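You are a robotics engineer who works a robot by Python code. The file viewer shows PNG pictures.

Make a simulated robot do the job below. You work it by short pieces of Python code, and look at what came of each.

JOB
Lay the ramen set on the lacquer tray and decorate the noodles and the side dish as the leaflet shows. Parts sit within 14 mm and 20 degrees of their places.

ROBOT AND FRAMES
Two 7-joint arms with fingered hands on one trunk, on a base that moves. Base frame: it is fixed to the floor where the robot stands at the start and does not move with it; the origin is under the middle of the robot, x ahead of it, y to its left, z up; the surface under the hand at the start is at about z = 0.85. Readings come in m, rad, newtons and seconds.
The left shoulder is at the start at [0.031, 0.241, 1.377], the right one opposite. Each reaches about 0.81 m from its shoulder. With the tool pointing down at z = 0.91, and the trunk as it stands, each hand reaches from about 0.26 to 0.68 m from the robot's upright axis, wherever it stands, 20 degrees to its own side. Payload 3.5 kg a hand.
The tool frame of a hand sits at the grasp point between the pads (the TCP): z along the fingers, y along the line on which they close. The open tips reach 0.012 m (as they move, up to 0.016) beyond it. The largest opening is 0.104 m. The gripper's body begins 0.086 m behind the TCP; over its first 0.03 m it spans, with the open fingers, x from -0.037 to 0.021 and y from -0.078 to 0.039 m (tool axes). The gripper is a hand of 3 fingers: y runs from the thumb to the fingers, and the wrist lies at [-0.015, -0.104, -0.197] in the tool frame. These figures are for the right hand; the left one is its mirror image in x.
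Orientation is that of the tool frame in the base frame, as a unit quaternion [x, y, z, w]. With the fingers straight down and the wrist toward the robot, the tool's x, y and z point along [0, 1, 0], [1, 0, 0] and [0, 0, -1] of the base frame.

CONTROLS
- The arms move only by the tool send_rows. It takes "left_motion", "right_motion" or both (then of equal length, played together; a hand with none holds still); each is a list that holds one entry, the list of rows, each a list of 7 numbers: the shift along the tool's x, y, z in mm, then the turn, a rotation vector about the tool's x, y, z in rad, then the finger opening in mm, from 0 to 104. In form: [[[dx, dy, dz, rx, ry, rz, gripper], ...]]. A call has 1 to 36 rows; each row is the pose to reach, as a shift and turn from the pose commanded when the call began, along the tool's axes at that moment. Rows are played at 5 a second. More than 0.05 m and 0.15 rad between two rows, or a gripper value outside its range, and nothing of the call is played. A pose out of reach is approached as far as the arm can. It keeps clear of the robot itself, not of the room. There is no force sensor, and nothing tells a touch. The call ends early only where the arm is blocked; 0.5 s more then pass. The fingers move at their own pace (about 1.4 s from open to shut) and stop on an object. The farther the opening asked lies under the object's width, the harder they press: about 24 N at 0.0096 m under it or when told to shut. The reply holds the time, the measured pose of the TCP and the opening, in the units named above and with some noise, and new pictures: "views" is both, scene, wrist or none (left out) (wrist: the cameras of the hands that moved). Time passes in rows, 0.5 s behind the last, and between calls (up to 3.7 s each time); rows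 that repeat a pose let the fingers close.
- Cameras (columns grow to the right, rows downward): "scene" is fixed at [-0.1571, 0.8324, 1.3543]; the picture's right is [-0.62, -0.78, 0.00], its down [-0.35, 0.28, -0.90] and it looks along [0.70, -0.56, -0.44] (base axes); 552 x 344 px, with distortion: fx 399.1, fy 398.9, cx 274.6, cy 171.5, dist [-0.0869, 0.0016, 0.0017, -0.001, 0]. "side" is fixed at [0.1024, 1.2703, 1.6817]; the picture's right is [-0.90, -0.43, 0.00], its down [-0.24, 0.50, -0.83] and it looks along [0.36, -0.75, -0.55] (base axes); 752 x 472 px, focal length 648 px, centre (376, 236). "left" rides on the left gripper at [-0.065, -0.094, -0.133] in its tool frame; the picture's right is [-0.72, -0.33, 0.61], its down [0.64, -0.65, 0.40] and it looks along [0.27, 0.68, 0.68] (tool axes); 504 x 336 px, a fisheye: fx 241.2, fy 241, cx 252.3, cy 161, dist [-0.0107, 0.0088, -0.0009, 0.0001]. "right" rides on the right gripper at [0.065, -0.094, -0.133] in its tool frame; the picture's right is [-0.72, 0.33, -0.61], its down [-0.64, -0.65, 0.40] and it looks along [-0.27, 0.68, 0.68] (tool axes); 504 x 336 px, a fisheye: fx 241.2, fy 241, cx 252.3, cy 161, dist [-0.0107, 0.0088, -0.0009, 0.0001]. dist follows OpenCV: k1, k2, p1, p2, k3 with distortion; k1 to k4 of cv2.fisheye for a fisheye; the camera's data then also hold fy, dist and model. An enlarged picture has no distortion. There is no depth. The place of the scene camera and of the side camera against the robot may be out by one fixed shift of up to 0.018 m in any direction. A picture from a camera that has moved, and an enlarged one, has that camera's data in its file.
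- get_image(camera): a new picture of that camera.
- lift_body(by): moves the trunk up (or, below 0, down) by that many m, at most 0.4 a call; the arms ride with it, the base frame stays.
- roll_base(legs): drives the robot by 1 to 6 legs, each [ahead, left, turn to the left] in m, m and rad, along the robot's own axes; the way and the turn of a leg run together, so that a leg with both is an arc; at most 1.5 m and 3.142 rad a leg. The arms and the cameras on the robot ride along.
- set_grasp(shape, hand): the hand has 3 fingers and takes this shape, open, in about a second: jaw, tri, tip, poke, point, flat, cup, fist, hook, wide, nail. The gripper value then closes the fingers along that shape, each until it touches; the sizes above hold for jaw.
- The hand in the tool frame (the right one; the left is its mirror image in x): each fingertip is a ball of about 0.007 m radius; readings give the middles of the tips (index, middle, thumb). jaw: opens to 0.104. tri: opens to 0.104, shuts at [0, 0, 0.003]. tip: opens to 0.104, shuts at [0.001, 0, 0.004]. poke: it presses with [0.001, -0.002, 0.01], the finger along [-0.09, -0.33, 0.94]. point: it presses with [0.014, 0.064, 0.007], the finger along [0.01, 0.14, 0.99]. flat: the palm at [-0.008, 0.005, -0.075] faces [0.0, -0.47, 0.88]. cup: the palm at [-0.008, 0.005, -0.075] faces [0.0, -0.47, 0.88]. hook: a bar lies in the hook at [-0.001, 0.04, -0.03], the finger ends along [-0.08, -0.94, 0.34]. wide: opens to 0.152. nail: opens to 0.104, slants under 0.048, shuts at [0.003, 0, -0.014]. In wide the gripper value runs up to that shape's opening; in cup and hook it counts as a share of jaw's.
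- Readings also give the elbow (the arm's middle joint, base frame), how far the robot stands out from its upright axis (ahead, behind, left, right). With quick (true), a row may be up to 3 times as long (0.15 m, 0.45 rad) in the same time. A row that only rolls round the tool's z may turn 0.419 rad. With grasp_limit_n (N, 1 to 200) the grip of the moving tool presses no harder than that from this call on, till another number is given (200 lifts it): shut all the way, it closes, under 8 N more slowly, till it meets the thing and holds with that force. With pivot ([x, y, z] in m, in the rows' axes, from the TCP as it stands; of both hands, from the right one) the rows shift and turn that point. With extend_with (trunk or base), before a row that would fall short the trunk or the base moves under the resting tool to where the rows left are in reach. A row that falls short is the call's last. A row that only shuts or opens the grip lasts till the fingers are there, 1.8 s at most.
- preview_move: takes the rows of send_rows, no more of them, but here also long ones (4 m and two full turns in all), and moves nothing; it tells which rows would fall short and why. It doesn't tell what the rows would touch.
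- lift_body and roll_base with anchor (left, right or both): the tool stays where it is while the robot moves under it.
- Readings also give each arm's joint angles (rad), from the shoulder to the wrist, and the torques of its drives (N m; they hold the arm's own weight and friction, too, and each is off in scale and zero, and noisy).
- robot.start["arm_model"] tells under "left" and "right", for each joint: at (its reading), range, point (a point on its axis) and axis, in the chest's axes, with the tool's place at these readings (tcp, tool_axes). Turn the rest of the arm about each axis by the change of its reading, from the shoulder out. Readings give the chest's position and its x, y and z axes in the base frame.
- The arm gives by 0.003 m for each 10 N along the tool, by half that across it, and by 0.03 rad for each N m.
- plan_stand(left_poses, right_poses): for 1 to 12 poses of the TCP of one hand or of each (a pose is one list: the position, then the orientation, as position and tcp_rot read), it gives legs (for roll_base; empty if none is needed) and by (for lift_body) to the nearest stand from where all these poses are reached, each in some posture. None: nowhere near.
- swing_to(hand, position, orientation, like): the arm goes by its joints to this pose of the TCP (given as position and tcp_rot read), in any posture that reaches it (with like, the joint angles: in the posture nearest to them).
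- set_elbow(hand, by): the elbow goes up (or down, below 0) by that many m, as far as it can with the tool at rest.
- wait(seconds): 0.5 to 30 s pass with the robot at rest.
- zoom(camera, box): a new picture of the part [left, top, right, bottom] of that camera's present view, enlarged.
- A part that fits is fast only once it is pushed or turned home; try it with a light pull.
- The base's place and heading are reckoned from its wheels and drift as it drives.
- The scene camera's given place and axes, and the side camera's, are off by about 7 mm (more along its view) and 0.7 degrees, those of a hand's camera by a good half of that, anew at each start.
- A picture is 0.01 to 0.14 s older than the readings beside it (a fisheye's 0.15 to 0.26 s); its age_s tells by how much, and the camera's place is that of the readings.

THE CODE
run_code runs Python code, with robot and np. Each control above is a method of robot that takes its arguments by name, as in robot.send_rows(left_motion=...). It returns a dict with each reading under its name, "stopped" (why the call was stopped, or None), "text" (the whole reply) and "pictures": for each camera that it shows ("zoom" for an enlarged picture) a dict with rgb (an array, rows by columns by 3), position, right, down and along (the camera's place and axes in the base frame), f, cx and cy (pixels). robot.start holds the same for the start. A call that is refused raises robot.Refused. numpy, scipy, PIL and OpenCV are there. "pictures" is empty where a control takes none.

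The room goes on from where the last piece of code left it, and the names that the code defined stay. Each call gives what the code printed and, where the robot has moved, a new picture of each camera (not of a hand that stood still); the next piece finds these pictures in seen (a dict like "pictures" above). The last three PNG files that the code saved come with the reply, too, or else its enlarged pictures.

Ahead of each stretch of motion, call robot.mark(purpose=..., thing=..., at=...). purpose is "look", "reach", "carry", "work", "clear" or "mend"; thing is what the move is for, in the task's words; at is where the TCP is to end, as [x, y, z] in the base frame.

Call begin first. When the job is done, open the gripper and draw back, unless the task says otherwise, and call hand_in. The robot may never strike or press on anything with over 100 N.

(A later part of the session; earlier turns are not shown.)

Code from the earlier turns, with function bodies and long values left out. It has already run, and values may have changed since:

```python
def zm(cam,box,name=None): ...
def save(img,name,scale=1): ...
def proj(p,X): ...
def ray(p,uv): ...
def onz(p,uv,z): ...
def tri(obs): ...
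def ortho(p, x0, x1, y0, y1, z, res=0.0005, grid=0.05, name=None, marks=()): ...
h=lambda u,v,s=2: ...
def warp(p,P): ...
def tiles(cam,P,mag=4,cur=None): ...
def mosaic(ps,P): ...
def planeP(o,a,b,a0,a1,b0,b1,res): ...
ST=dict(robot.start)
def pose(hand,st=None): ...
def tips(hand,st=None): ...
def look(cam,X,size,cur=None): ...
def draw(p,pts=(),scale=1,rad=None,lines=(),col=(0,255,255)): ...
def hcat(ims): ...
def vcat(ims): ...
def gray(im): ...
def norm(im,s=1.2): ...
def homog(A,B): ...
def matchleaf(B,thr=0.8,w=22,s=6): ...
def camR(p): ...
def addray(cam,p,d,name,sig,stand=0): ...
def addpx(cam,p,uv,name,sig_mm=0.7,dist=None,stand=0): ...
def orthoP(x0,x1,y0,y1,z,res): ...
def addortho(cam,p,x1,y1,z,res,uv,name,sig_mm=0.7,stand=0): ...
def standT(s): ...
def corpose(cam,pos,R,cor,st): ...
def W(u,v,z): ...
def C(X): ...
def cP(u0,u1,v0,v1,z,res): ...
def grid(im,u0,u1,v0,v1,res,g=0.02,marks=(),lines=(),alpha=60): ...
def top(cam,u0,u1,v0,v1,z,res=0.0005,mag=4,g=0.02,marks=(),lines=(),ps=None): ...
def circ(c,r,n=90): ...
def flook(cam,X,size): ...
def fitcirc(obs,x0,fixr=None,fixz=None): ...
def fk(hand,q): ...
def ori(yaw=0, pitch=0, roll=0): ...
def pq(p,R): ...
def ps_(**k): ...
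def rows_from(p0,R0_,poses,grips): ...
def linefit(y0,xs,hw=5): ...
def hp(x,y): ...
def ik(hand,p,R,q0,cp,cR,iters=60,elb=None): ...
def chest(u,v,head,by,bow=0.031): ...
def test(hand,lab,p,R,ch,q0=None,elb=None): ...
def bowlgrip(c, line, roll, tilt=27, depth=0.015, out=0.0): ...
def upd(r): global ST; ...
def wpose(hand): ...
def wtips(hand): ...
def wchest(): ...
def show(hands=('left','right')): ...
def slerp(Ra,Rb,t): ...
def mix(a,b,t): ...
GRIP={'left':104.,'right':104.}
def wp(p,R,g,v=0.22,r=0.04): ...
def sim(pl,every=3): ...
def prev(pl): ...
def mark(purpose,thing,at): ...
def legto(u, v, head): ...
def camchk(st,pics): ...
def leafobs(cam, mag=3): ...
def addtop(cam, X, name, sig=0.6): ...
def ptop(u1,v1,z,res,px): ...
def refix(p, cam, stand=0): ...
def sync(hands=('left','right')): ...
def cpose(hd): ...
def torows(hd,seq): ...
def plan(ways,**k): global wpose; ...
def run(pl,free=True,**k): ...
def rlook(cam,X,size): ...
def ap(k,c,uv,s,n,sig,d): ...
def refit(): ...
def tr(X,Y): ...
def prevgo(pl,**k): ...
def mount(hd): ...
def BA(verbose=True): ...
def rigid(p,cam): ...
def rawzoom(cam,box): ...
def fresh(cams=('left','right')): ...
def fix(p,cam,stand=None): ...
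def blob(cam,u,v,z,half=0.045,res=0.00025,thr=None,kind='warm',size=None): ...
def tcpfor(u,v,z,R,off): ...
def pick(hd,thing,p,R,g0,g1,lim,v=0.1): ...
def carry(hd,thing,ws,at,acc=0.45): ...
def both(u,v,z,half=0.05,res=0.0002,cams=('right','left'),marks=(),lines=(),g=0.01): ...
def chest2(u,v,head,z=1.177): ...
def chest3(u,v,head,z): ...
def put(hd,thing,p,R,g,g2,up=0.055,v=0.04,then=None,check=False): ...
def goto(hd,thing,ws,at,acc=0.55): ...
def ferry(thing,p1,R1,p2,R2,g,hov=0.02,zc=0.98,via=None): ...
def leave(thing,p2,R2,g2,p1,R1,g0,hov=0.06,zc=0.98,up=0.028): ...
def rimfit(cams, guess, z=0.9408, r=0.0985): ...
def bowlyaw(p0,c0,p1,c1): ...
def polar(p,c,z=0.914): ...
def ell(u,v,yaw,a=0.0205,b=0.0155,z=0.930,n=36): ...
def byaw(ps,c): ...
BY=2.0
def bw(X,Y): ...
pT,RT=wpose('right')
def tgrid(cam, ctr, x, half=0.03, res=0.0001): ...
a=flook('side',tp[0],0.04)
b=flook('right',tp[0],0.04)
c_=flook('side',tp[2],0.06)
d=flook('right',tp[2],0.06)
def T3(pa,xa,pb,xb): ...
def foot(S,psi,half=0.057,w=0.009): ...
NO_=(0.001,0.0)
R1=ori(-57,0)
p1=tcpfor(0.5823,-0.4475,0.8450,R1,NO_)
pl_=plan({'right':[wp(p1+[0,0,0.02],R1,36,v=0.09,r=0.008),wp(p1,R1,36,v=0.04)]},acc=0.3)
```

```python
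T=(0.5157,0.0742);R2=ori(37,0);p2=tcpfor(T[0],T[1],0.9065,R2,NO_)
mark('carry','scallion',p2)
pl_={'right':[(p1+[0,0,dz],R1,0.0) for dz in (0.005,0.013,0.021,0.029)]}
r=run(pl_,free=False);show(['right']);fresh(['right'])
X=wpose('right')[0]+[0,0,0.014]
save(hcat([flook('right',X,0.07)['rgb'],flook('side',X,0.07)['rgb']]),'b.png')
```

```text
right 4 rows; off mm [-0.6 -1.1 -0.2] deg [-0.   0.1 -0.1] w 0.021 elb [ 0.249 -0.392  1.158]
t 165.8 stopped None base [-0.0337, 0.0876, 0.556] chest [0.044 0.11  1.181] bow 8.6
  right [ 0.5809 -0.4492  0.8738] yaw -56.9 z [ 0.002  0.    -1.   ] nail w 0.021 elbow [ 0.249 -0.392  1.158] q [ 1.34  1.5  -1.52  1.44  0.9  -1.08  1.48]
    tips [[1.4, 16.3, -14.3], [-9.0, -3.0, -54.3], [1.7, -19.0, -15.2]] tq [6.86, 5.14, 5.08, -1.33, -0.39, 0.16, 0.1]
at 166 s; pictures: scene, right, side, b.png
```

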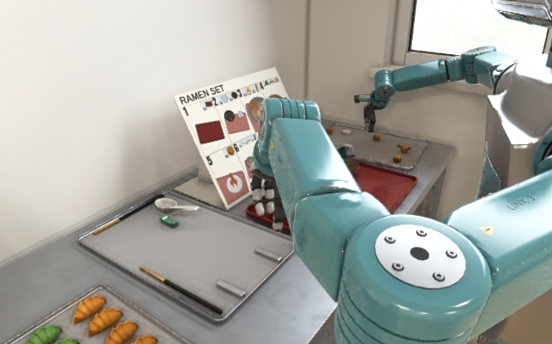

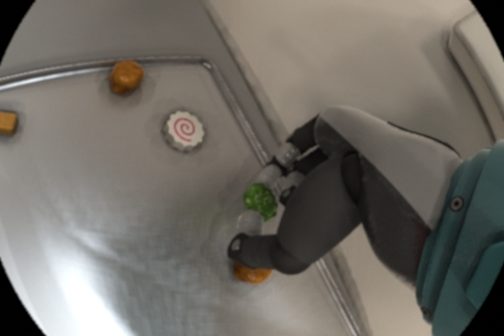

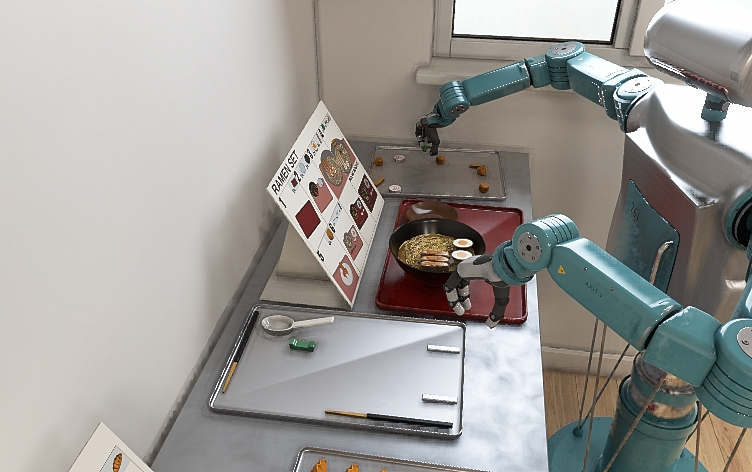

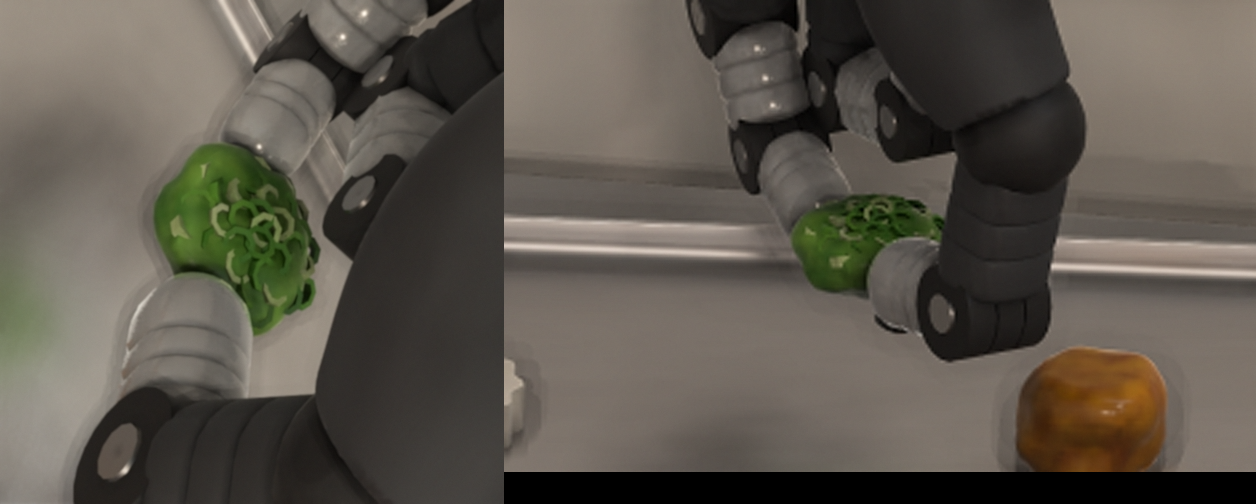

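```python
pN=cpose('right')[0];c2=C(p2)
ws=[wp(pN+[0,0,0.03],R1,0,v=0.12,r=0.02),wp(W(0.56,-0.27,0.955),slerp(R1,R2,0.35),0,r=0.08),wp(W(c2[0],c2[1]-0.008,0.965),R2,0,r=0.03),wp(p2+[0,0,0.022],R2,0,v=0.09)]
carry('right','scallion',ws,p2);show(['right']);fresh()
X=wpose('right')[0]+[0,0,0.014]
save(hcat([flook('right',X,0.13)['rgb'],flook('side',X,0.13)['rgb'],flook('left',X,0.13)['rgb']]),'b.png')
```

```text
16 rows: every row is in reach
right 16 rows; off mm [ 0.2 -0.5  1. ] deg [-0.3 -0.   0.1] w 0.0199 elb [ 0.376 -0.276  1.13 ]
t 169.4 stopped None base [-0.0337, 0.0876, 0.556] chest [0.042 0.109 1.182] bow 8.4
  right [0.5166 0.0729 0.9295] yaw 36.9 z [ 0.004  0.002 -1.   ] nail w 0.0199 elbow [ 0.376 -0.276  1.13 ] q [ 1.47  0.9  -1.47  2.09  0.89 -1.14  0.91]
    tips [[1.4, 16.3, -14.3], [-9.2, -3.0, -56.7], [1.7, -19.0, -15.2]] tq [10.4, 1.46, 5.6, 0.83, -0.41, 0.63, 0.21]
at 169 s; pictures: scene, right, side, b.png
```

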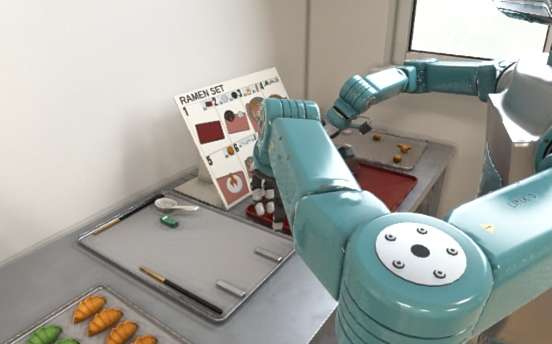

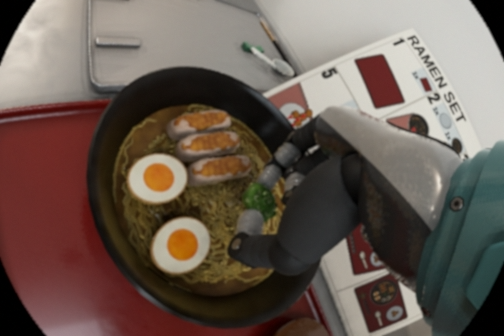

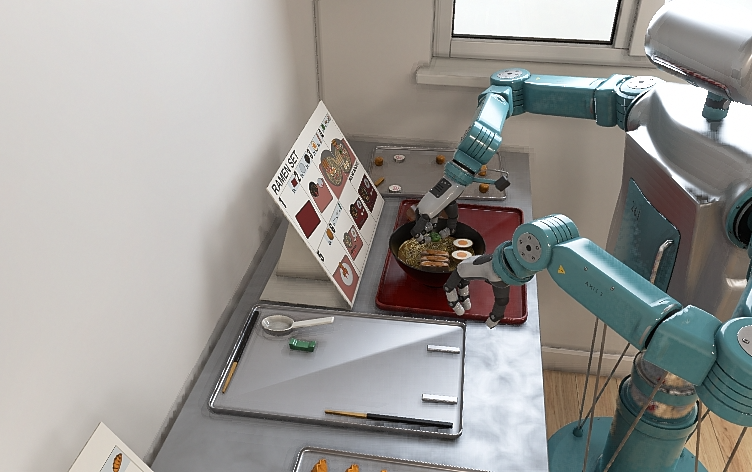

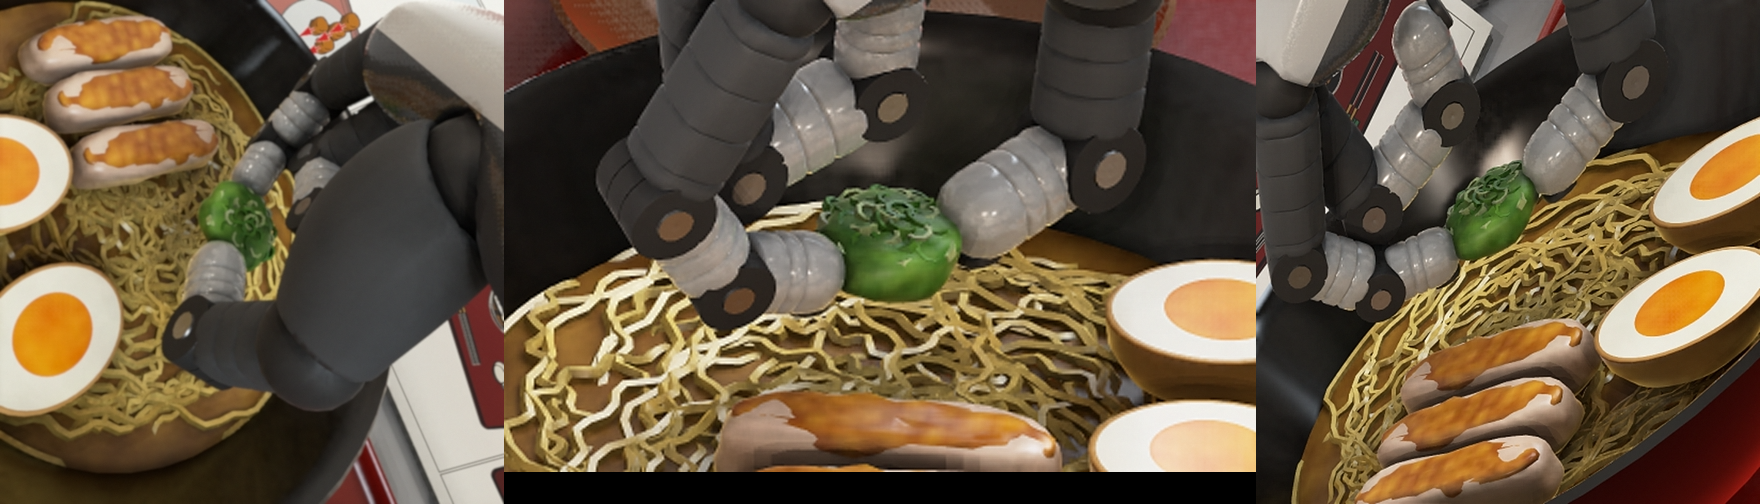

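```python
pT,RT=wpose('right');a=flook('side',X,0.13);b=flook('left',X,0.13)
for nm,o in dict(dip=[(a,(738-504,300)),(b,(1380-1256,298))],pip=[(a,(675-504,226)),(b,(1300-1256,277))],th=[(a,(1110-504,168)),(b,(1635-1256,79))],sc=[(a,(888-504,243)),(b,(1492-1256,211))]).items():
    X_,e=tri(o);print(nm,np.round(RT.T@(X_-pT)*1e3,1),np.round(C(X_),4),e)
def fp(p,R,y0,y1,x0,x1):
    return [tuple(C(p+R@np.array([x,y,0])*1e-3)[:2]) for x,y in ((x0,y0),(x1,y0),(x1,y1),(x0,y1),(x0,y0))]
save(both(0.505,0.08,0.9255,half=0.07,res=0.00025,cams=('right','side'),lines=[fp(p2,R2,10,52,-7,10),fp(p2,R2,-12,-55,-8,10)]),'a.png')
```

```text
dip [  7.2  32.9 -17.1] [0.5384 0.0984 0.9467] [1.5 1.5]
pip [  9.5  47.5 -37.8] [0.5486 0.109  0.9675] [1.3 1.3]
th [  7.3 -42.  -21.3] [0.4785 0.0534 0.9506] [1.5 1.5]
sc [ -0.1  -1.7 -13.5] [0.5151 0.0718 0.943 ] [1.3 1.3]
at 169 s; pictures: a.png
```

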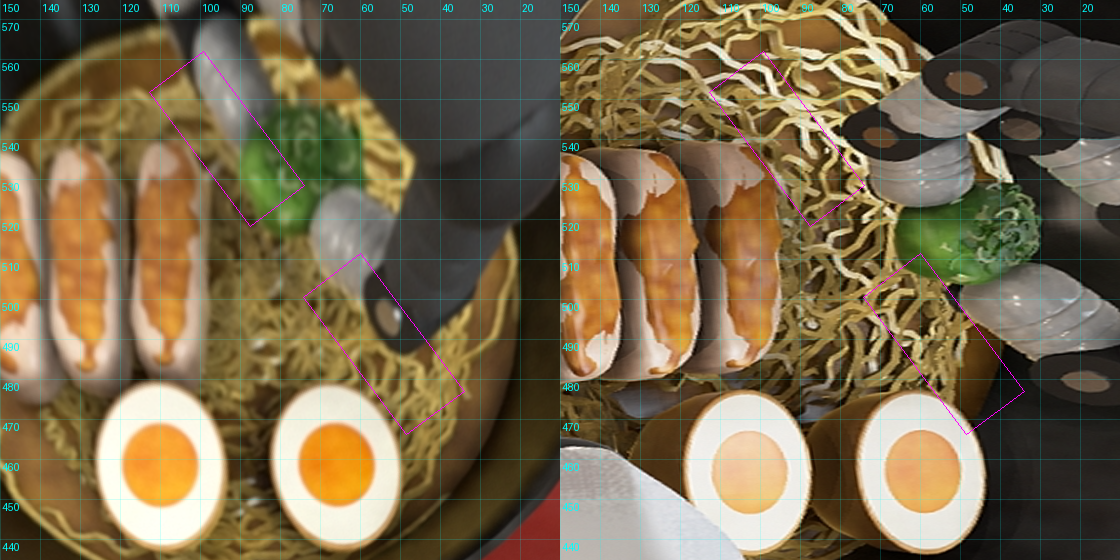

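```python
p2=p2+[0,0,-0.0005]
put('right','scallion',p2,R2,0,28);show(['right']);fresh()
X=wpose('right')[0]+[0,0,0.014]
save(hcat([flook('right',X,0.13)['rgb'],flook('side',X,0.13)['rgb'],flook('left',X,0.13)['rgb']]),'b.png')
```

```text
right 5 rows; off mm [0.3 1.4 0. ] deg [-0.3 -0.1  0.1] w 0.0291 elb [ 0.381 -0.272  1.123]
   tips [[2.3, 21.1, -13.8], [-9.2, -3.0, -56.7], [1.9, -22.8, -15.6]]
t 171.2 stopped None base [-0.0337, 0.0876, 0.554] chest [0.044 0.11  1.18 ] bow 8.6
  right [0.5166 0.0748 0.906 ] yaw 36.9 z [ 0.006  0.001 -1.   ] nail w 0.0291 elbow [ 0.381 -0.272  1.123] q [ 1.46  0.89 -1.52  2.08  0.84 -1.09  0.94]
    tips [[2.3, 21.1, -13.8], [-9.2, -3.0, -56.7], [1.9, -22.8, -15.6]] tq [9.99, 1.63, 5.45, 0.43, -0.36, 0.45, 0.19]
at 171 s; pictures: scene, right, side, b.png
```

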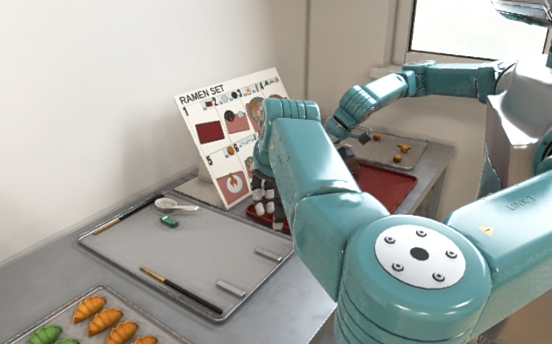

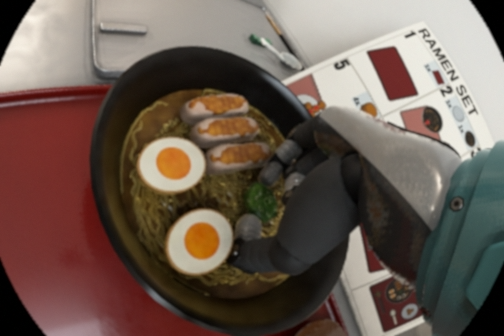

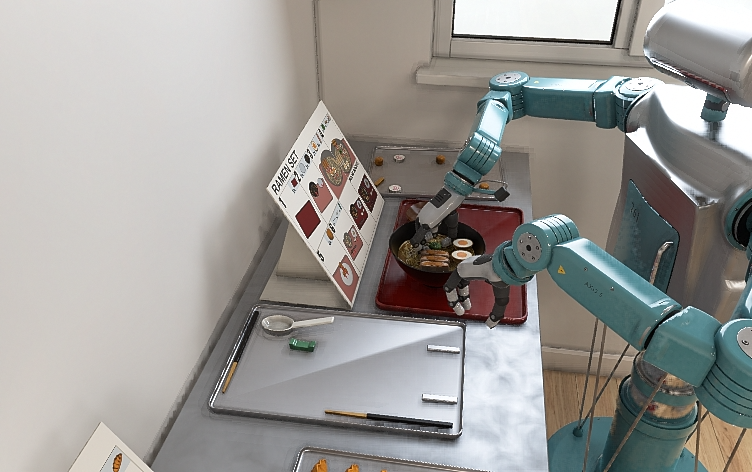

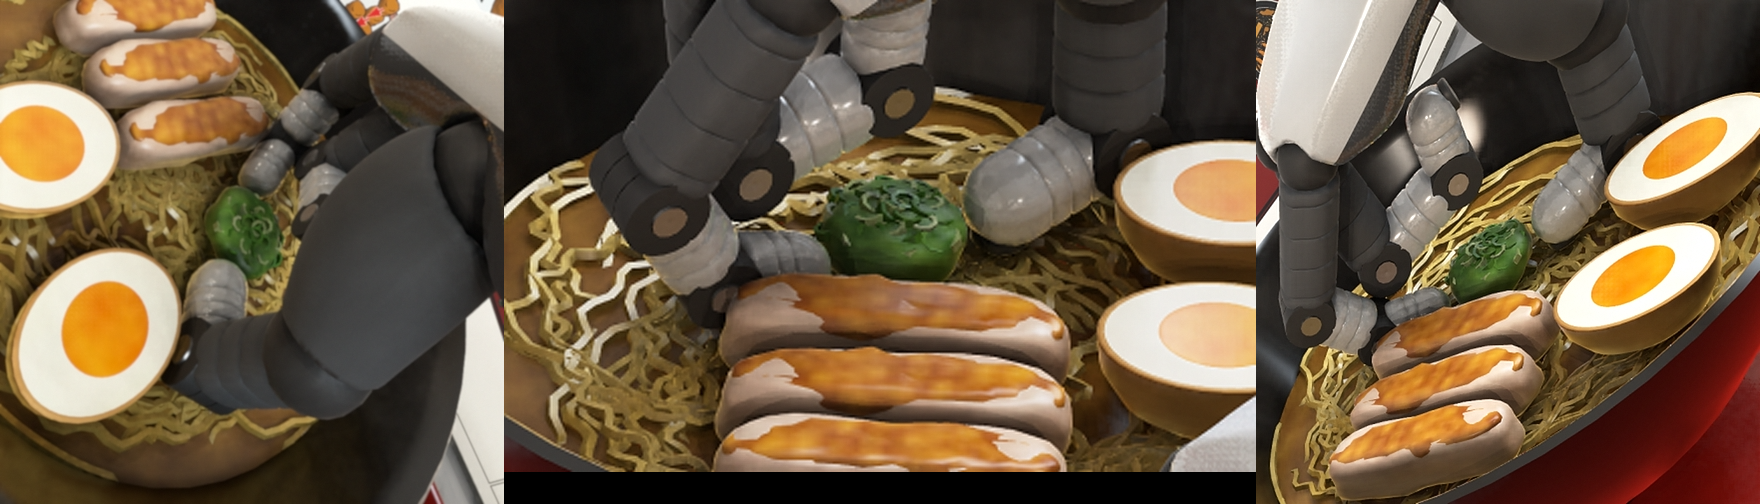

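```python
R1=ori(-16,0);p1=W(0.686,-0.285,0.8665)
p2n=p2+W(0.0006,-0.0008,0);c2=C(p2n);c1=C(p1)
ws=[wp(p2n+[0,0,0.03],R2,28,v=0.08,r=0.008),wp(W(c2[0],c2[1]-0.01,0.965),R2,28,v=0.18,r=0.03),wp(W(0.60,-0.18,0.96),slerp(R1,R2,0.3),40,r=0.08),wp(p1+[0,0,0.055],R1,60)]
goto('right','menma',ws,p1)
r=upd(robot.set_grasp(shape='tip',hand='right'));GRIP['right']=104.0;show(['right']);fresh()
save(both(0.5,0.085,0.925,half=0.09,res=0.0003,cams=('left','side')),'a.png')
save(hcat([both(0.685,-0.28,0.863,half=0.045,res=0.00015,cams=('right','side'))]),'b.png')
```

```text
13 rows: every row is in reach
right 13 rows; off mm [ 1.9 -1.1 -0.1] deg [0.5 0.2 0. ] w 0.0597 elb [ 0.319 -0.353  1.152]
   q [ 1.45  1.23 -1.4   1.35  1.05 -0.99  0.83] tips [[-0.5, 37.4, -4.9], [-8.4, -4.3, -47.2], [-0.2, -39.1, -6.4]]
t 175.1 stopped None base [-0.0337, 0.0876, 0.556] chest [0.043 0.109 1.183] bow 8.4
  right [ 0.688  -0.2858  0.9214] yaw -16.0 z [-0.006  0.003 -1.   ] tip w 0.0948 elbow [ 0.317 -0.348  1.152] q [ 1.45  1.23 -1.4   1.36  1.04 -0.99  0.83]
    tips [[-0.2, 56.0, 3.9], [-8.4, -4.3, -47.2], [-1.3, -58.7, 1.7]] tq [9.91, 3.16, 5.63, -0.21, -0.3, 0.58, 0.2]
at 176 s; pictures: scene, right, side, a.png, b.png
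```

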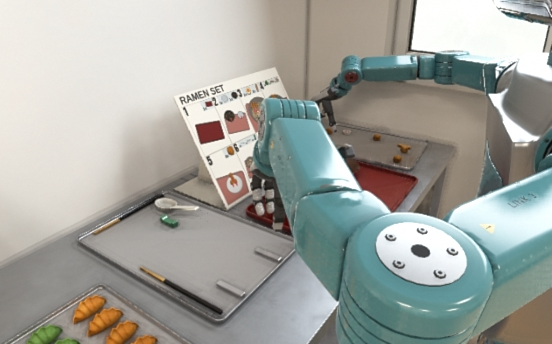

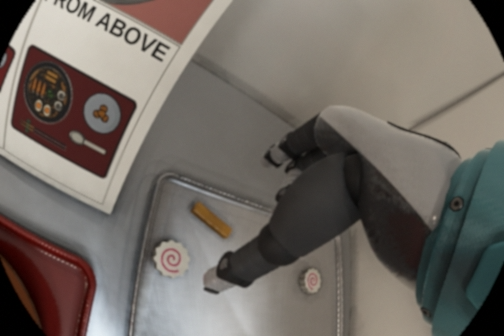

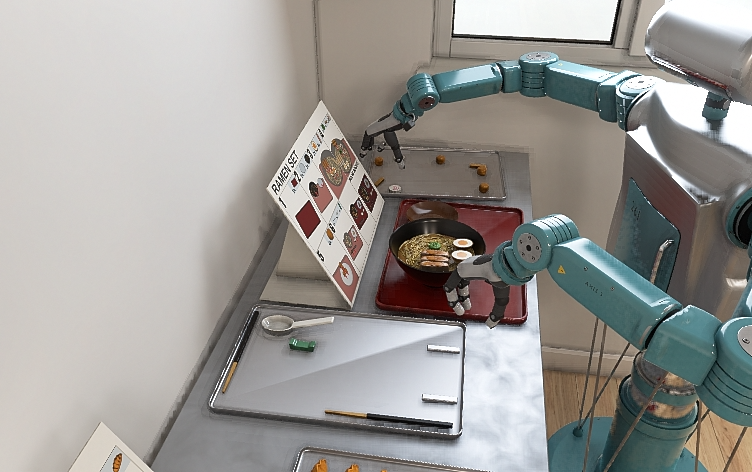

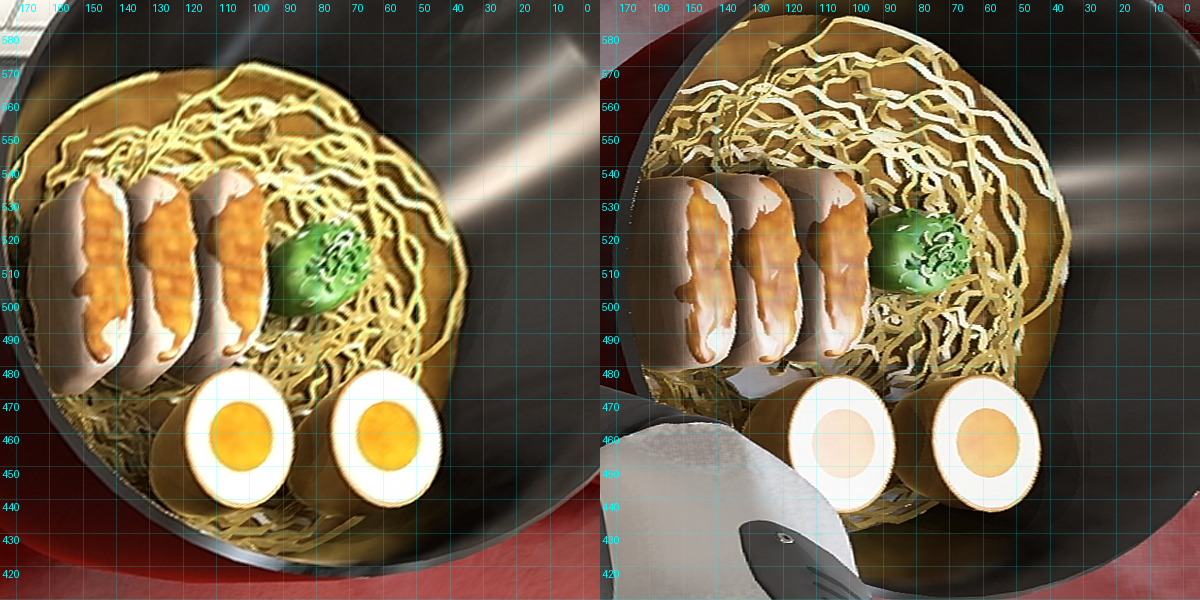

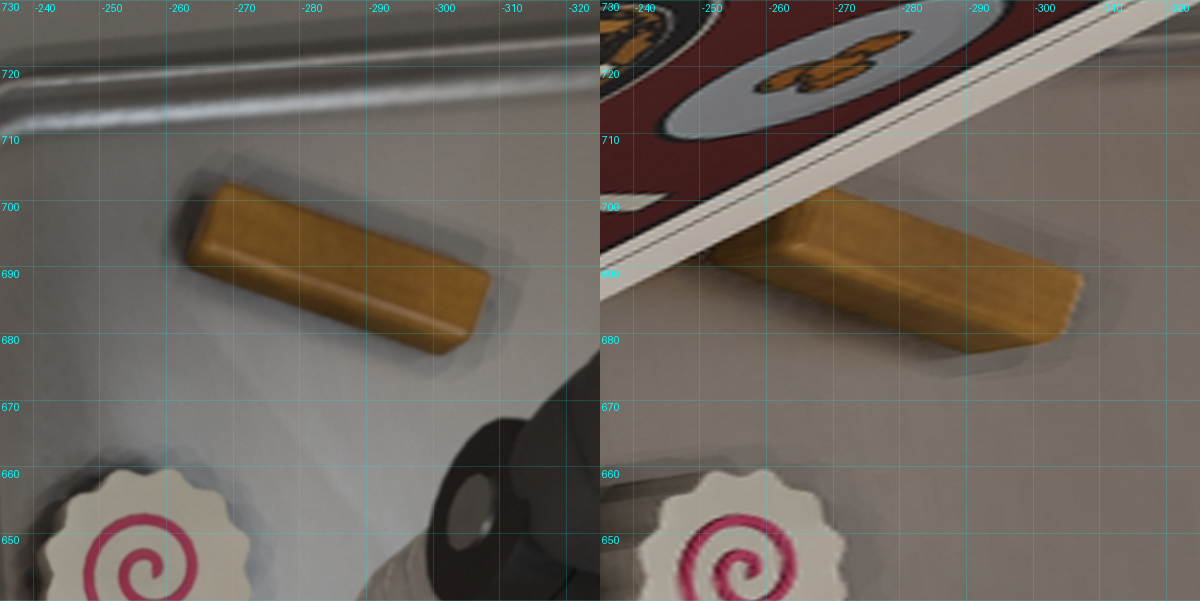

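```python
TO_=(0.0005,0.0);R1=ori(-18.4,0);p1=tcpfor(0.6905,-0.2865,0.8648,R1,TO_)
mark('reach','menma',p1)
pR0,RR0=cpose('right');rows=[]
for s,g in ((0.08,88),(0.22,72),(0.4,56),(0.56,40),(0.7,26),(0.82,20),(0.92,20),(0.98,20),(1.0,20)):
    k=min(1,s/0.6);p=pR0+(p1-pR0)*np.array([k,k,s]);rows.append((p,slerp(RR0,R1,k),float(g)))
rows.append((p1,R1,0.0))
r=run({'right':rows},free=False,grasp_limit_n=10);show(['right']);fresh(['right'])
X=wpose('right')[0]
save(hcat([flook('right',X,0.07)['rgb'],flook('side',X,0.07)['rgb']]),'b.png')
```

```text
right 10 rows; off mm [-0.4  1.1 -1.6] deg [-0.1  0.4 -0. ] w 0.0194 elb [ 0.329 -0.339  1.132]
t 179.0 stopped None base [-0.0337, 0.0876, 0.556] chest [0.043 0.109 1.183] bow 8.4
  right [ 0.6899 -0.2859  0.8632] yaw -18.4 z [ 0.003  0.006 -1.   ] tip w 0.0194 elbow [ 0.329 -0.339  1.132] q [ 1.33  1.17 -1.42  1.28  0.96 -0.87  0.94]
    tips [[0.7, 10.0, 2.2], [-9.0, -2.8, -53.4], [-0.2, -13.4, 1.8]] tq [10.26, 3.9, 4.94, -0.32, -0.23, 0.29, 0.17]
at 179 s; pictures: scene, right, side, b.png
```

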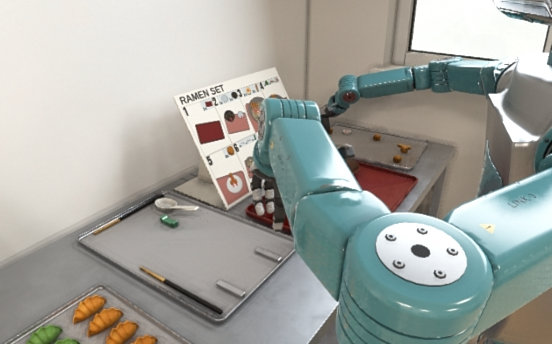

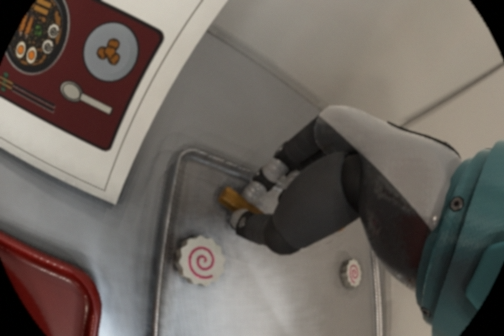

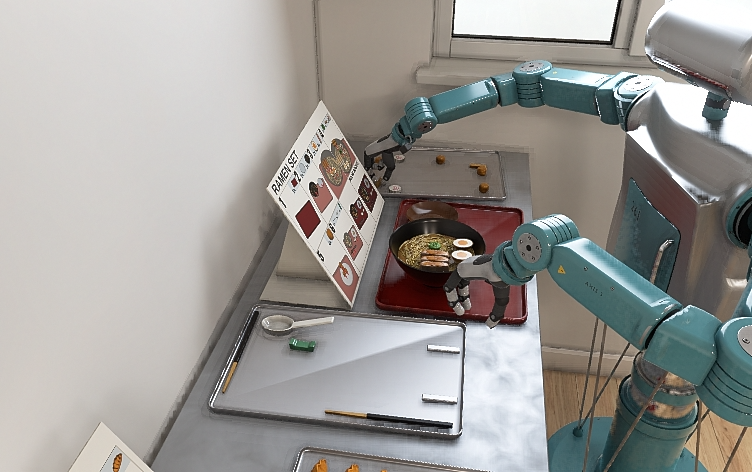

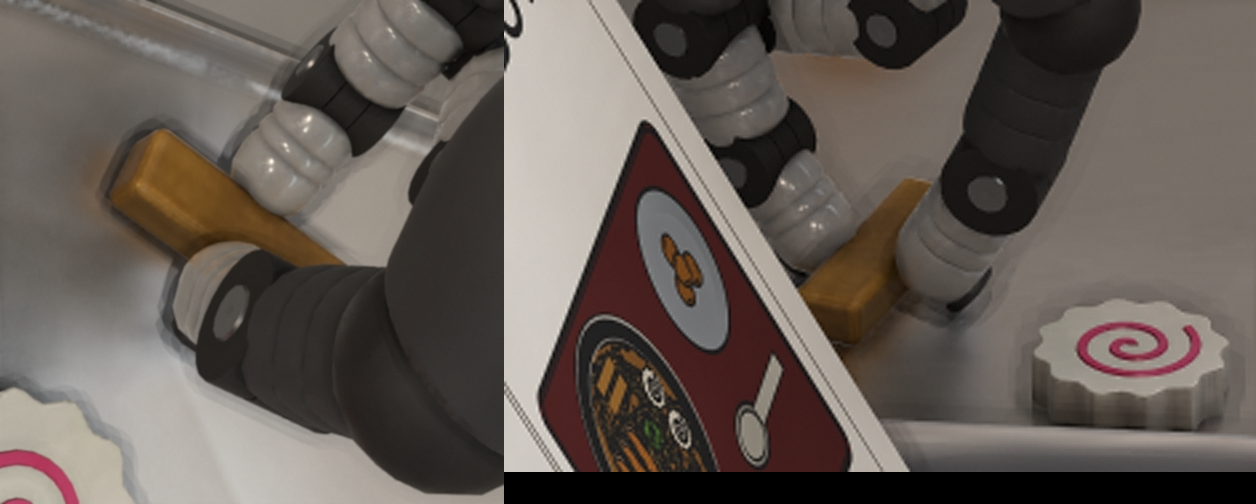

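```python
def gap(hd):
    t=np.array(ST[hd+'_fingertips'])*1e3;return t[0,1]-t[2,1]
def lift(hd,thing,p,R,g,at,mingap,dzs=(0.003,0.009,0.017,0.025)):
    mark('carry',thing,at);r=run({hd:[(p+[0,0,dz],R,float(g)) for dz in dzs]},free=False);print('   tips',np.round(np.array(ST[hd+'_fingertips'])*1e3,1).tolist());return gap(hd)>mingap
T=bw(0,47.5);R2=ori(BY,0);p2=tcpfor(T[0],T[1],0.9235,R2,(0.0005,-0.0015))
if lift('right','menma',p1,R1,0,p2,19):
    c2=C(p2);pN=cpose('right')[0]
    ws=[wp(pN+[0,0,0.02],R1,0,v=0.12,r=0.02),wp(W(0.62,-0.2,0.97),slerp(R1,R2,0.35),0,r=0.08),wp(W(c2[0],c2[1]-0.008,0.98),R2,0,r=0.03),wp(p2+[0,0,0.02],R2,0,v=0.09)]
    carry('right','menma',ws,p2)
show(['right']);fresh();X=wpose('right')[0]
save(hcat([flook('right',X,0.1)['rgb'],flook('side',X,0.1)['rgb'],flook('left',X,0.1)['rgb']]),'b.png')
save(both(C(X)[0],C(X)[1],C(X)[2]-0.003,half=0.035,res=0.00014,cams=('right','side','left')),'a.png')
```

```text
right 4 rows; off mm [-0.9 -1.  -1.1] deg [-0.2  0.3 -0.2] w 0.0108 elb [ 0.32  -0.35   1.141]
   tips [[1.3, 9.9, 3.7], [-8.9, -1.7, -59.9], [0.0, -11.2, 2.3]]
13 rows: every row is in reach
right 13 rows; off mm [ 0.6 -1.9 -0.1] deg [0.1 0.1 0. ] w 0.0 elb [ 0.411 -0.202  1.138]
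t 183.3 stopped None base [-0.0337, 0.0876, 0.556] chest [0.044 0.11  1.181] bow 8.5
  right [0.5581 0.0925 0.9434] yaw 2.0 z [-0.001  0.002 -1.   ] tip w 0.0 elbow [ 0.411 -0.202  1.138] q [ 1.55  0.64 -1.48  1.91  0.79 -1.55  1.49]
    tips [[2.0, 3.5, 4.2], [-8.3, -2.2, -58.4], [-1.3, -5.8, 2.9]] tq [12.46, 0.19, 5.42, 0.35, -0.52, 0.24, 0.22]
at 183 s; pictures: scene, right, side, b.png, a.png
```

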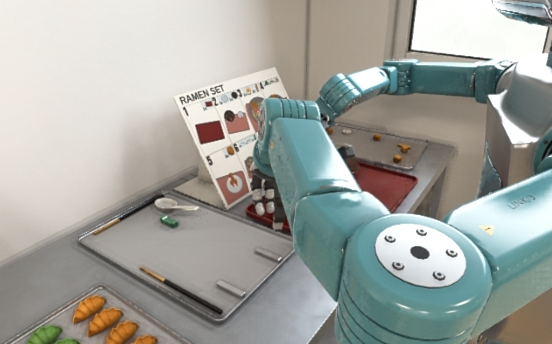

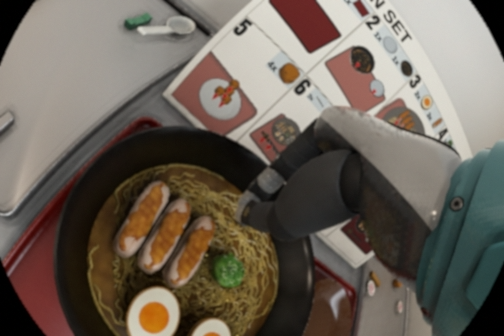

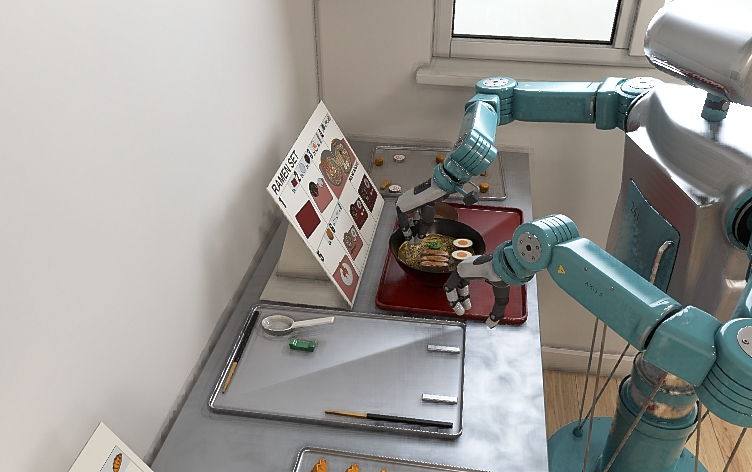

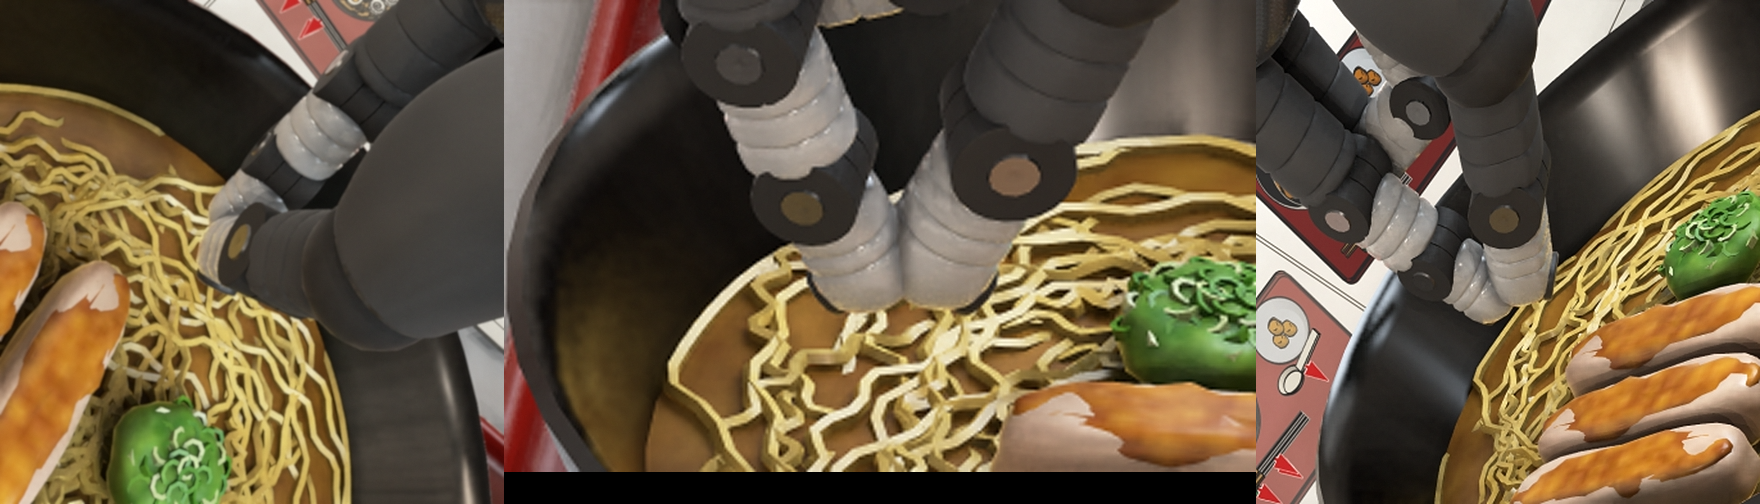

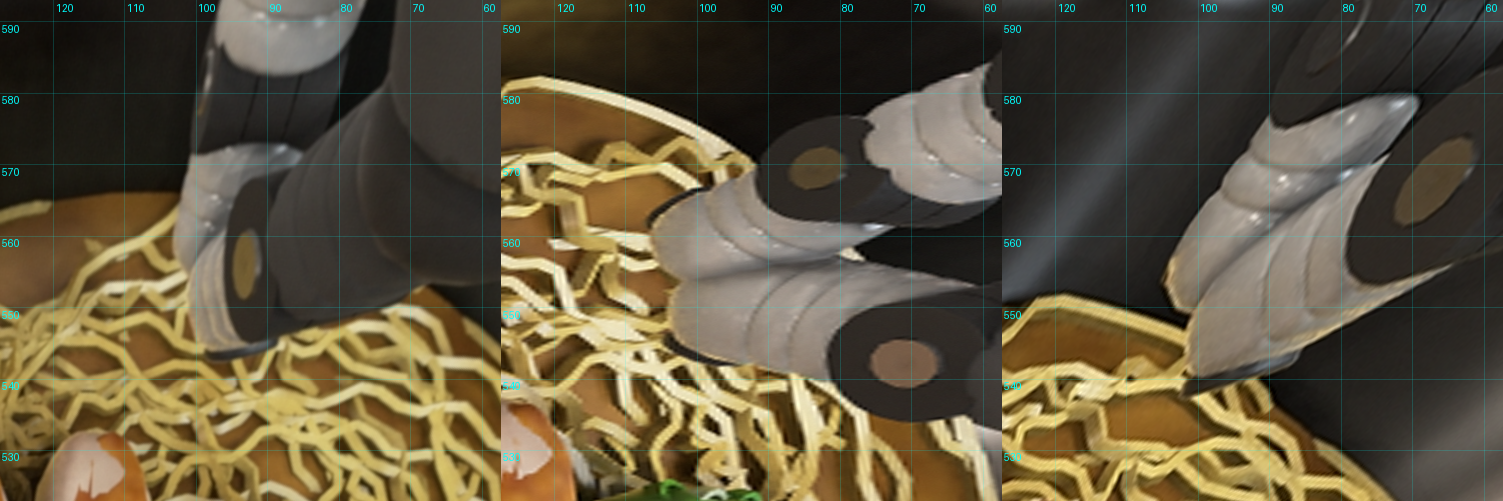

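```python
save(hcat([flook('side',W(0.64,-0.28,0.86),0.25)['rgb'],flook('right',W(0.64,-0.28,0.86),0.25)['rgb']]),'b.png')
save(both(0.66,-0.27,0.861,half=0.07,res=0.00025,cams=('right','side')),'a.png')
```

```text
at 183 s; pictures: b.png, a.png
```

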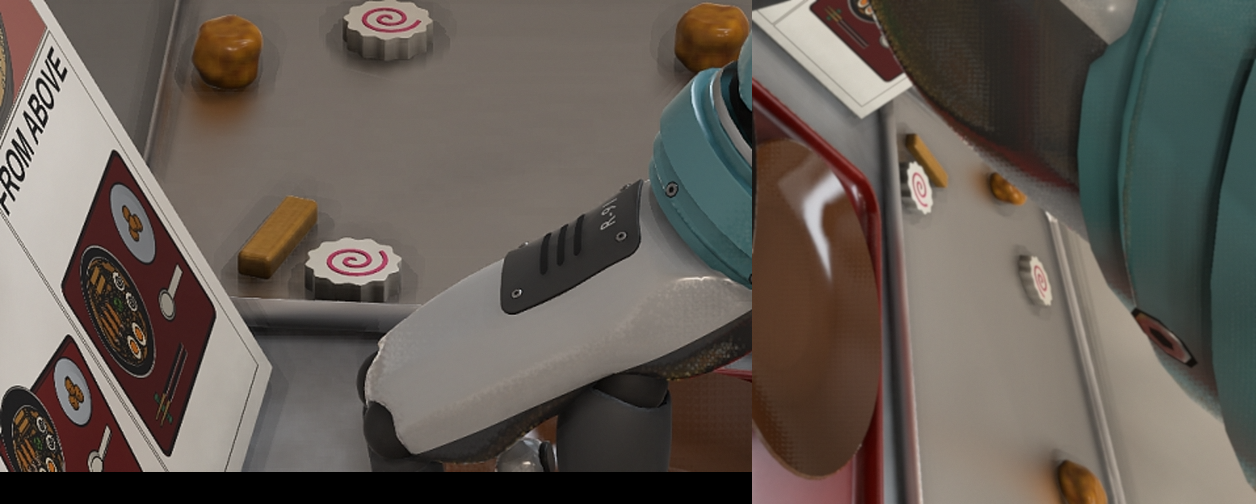

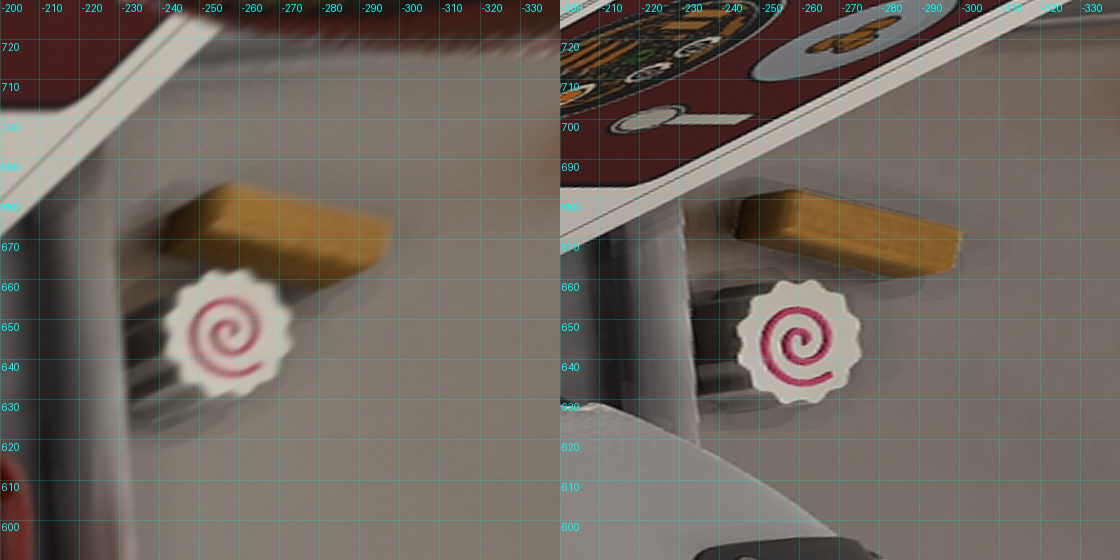

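```python
pR0,RR0=cpose('right');R1=ori(76,1);p1=W(0.6725,-0.278,0.864)
ws=[wp(W(0.557,0.085,0.985),RR0,10,v=0.18,r=0.03),wp(W(0.60,-0.17,0.975),slerp(RR0,R1,0.6),40,r=0.08),wp(p1+[0,0,0.05],R1,52)]
pl_=plan({'right':ws});ok=prev(pl_);sim(pl_,2)
```

```text
13 rows: right hand would fall short: row 12, 13 (row 12: the arm is stretched; short by 0.007 m and 0.017 rad; the last pose is in reach with the trunk moved by -0.1 m; with extend_with the robot looks for a place from which the rows are in reach)
right 1 [0.559 0.075 0.98 ] g10 err 0.000 0.00 q [ 1.61  0.71 -1.44  1.96  0.87 -1.56  1.41] elb [ 0.41 -0.22  1.15] wr [0.46 0.05 1.18]
right 3 [ 0.572 -0.005  0.981] g21 err 0.000 0.00 q [ 1.59  1.03 -1.41  2.02  0.99 -1.27  1.01] elb [ 0.36 -0.31  1.16] wr [ 0.48 -0.05  1.18]
right 5 [ 0.586 -0.086  0.978] g30 err 0.000 0.00 q [ 1.56  1.27 -1.39  1.92  1.29 -1.    0.42] elb [ 0.31 -0.36  1.16] wr [ 0.5  -0.16  1.17]
right 7 [ 0.605 -0.163  0.969] g39 err 0.000 0.00 q [ 1.52  1.35 -1.38  1.64  1.73 -0.94 -0.33] elb [ 0.29 -0.37  1.17] wr [ 0.54 -0.25  1.16]
right 9 [ 0.636 -0.224  0.945] g46 err 0.000 0.00 q [ 1.47  1.22 -1.34  1.16  2.04 -1.14 -1.01] elb [ 0.32 -0.35  1.15] wr [ 0.6  -0.33  1.14]
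right 11 [ 0.667 -0.27   0.918] g51 err 0.010 0.00 q [ 1.57  0.73 -1.21  0.03  1.96 -1.59 -1.76] elb [ 0.41 -0.23  1.15] wr [ 0.64 -0.37  1.12]
right 12 [ 0.672 -0.278  0.914] g52 err 0.022 0.01 q [ 1.57  0.74 -1.03  0.03  1.77 -1.61 -1.8 ] elb [ 0.4  -0.23  1.16] wr [ 0.64 -0.38  1.12]
at 183 s; pictures: scene, side
```

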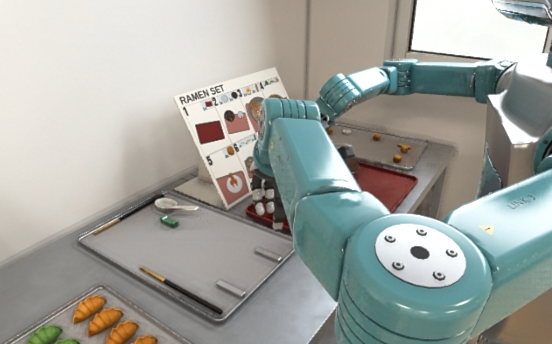

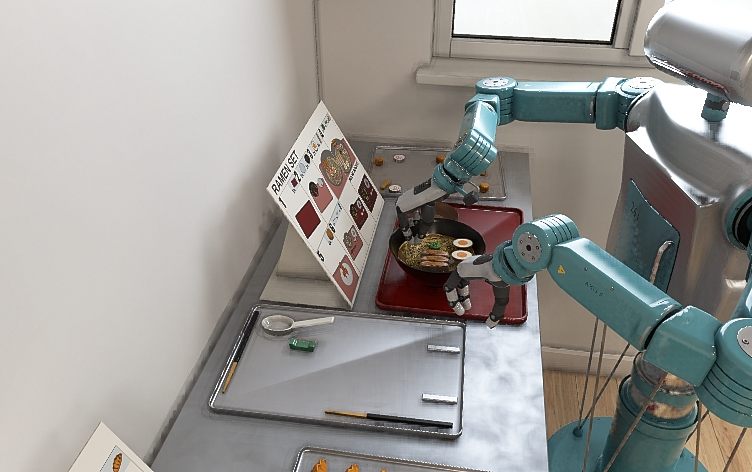

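```python
for roll in (-10,-14):
    R1=ori(76,1,roll)
    ws=[wp(W(0.557,0.085,0.985),RR0,10,v=0.18,r=0.03),wp(W(0.60,-0.17,0.975),slerp(RR0,R1,0.6),40,r=0.08),wp(p1+[0,0,0.05],R1,52),wp(p1,R1,52)]
    pl_=plan({'right':ws});ok=prev(pl_);sim(pl_,4)
```

```text
14 rows: every row is in reach
right 3 [ 0.572 -0.004  0.981] g21 err 0.000 0.00 q [ 1.59  1.02 -1.42  2.04  0.95 -1.29  1.03] elb [ 0.36 -0.3   1.16] wr [ 0.47 -0.05  1.18]
right 7 [ 0.605 -0.162  0.969] g39 err 0.000 0.00 q [ 1.55  1.39 -1.42  1.75  1.58 -0.86 -0.23] elb [ 0.28 -0.38  1.17] wr [ 0.52 -0.24  1.16]
right 11 [ 0.669 -0.273  0.905] g51 err 0.000 0.00 q [ 1.44  1.07 -1.36  0.72  2.18 -1.23 -1.61] elb [ 0.35 -0.32  1.14] wr [ 0.62 -0.37  1.1 ]
right 13 [ 0.672 -0.278  0.864] g52 err 0.000 0.00 q [ 1.38  0.93 -1.34  0.45  2.22 -1.27 -1.8 ] elb [ 0.37 -0.29  1.12] wr [ 0.63 -0.38  1.06]
14 rows: every row is in reach
right 3 [ 0.572 -0.005  0.981] g21 err 0.000 0.00 q [ 1.6   1.02 -1.43  2.05  0.93 -1.3   1.03] elb [ 0.36 -0.3   1.16] wr [ 0.47 -0.04  1.18]
right 7 [ 0.605 -0.162  0.969] g39 err 0.000 0.00 q [ 1.55  1.4  -1.44  1.79  1.52 -0.84 -0.2 ] elb [ 0.28 -0.38  1.17] wr [ 0.52 -0.24  1.16]
right 11 [ 0.669 -0.272  0.906] g51 err 0.000 0.00 q [ 1.42  1.15 -1.38  0.87  2.19 -1.11 -1.6 ] elb [ 0.33 -0.33  1.14] wr [ 0.61 -0.37  1.1 ]
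right 13 [ 0.672 -0.278  0.864] g52 err 0.000 0.00 q [ 1.34  1.05 -1.36  0.69  2.26 -1.13 -1.77] elb [ 0.35 -0.31  1.12] wr [ 0.61 -0.37  1.06]
at 183 s; pictures: scene, side
```

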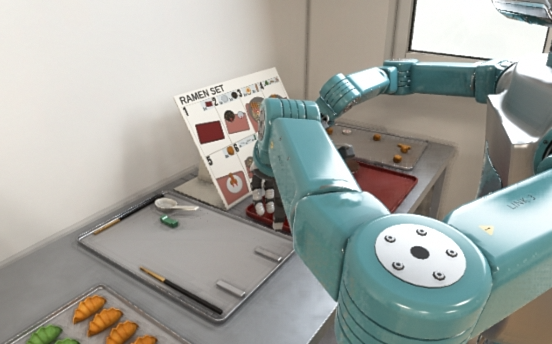

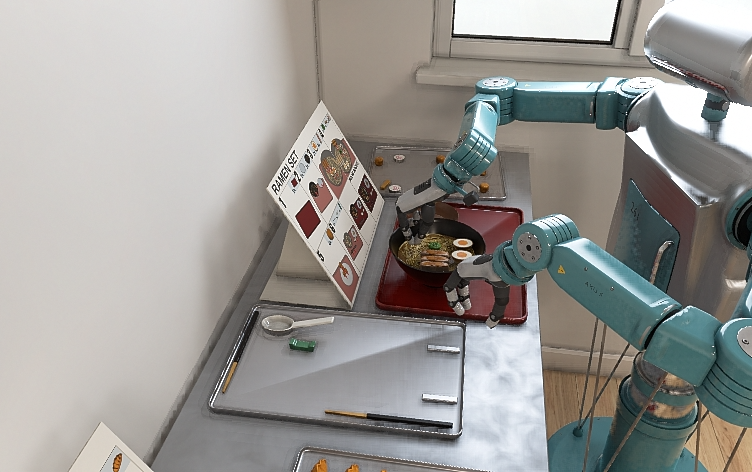

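```python
R1=ori(76,1,-14)
ws=[wp(W(0.557,0.085,0.985),RR0,10,v=0.18,r=0.03),wp(W(0.595,-0.18,0.975),slerp(RR0,R1,0.6),40,r=0.08),wp(p1+[0,0,0.04],R1,52)]
pl_=plan({'right':ws})
if prev(pl_):
    mark('mend','menma',p1);r=run(pl_)
fresh();show(['right'])
save(both(0.672,-0.278,0.862,half=0.04,res=0.00013,cams=('right','side'),marks=[tuple(C(t)[:2]) for t in wtips('right')]),'a.png')
X=wpose('right')[0]
save(hcat([flook('right',X,0.12)['rgb'],flook('side',X,0.12)['rgb']]),'b.png')
```

```text
13 rows: every row is in reach
right 13 rows; off mm [-0.8  1.8 -2.4] deg [-0.3 -0.2  0.2] w 0.0503 elb [ 0.341 -0.327  1.135]
t 186.3 stopped None base [-0.0338, 0.0876, 0.554] chest [0.044 0.11  1.181] bow 8.5
  right [ 0.6717 -0.2762  0.9016] yaw 75.9 z [ 0.243 -0.038 -0.969] tip w 0.0503 elbow [ 0.341 -0.327  1.135] q [ 1.41  1.12 -1.36  0.8   2.2  -1.15 -1.66]
    tips [[0.2, 32.7, 3.9], [-8.4, -3.8, -46.6], [0.7, -32.7, 3.2]] tq [10.42, 4.32, 3.63, -0.04, 0.46, 0.29, 0.23]
at 186 s; pictures: scene, right, side, a.png, b.png
```

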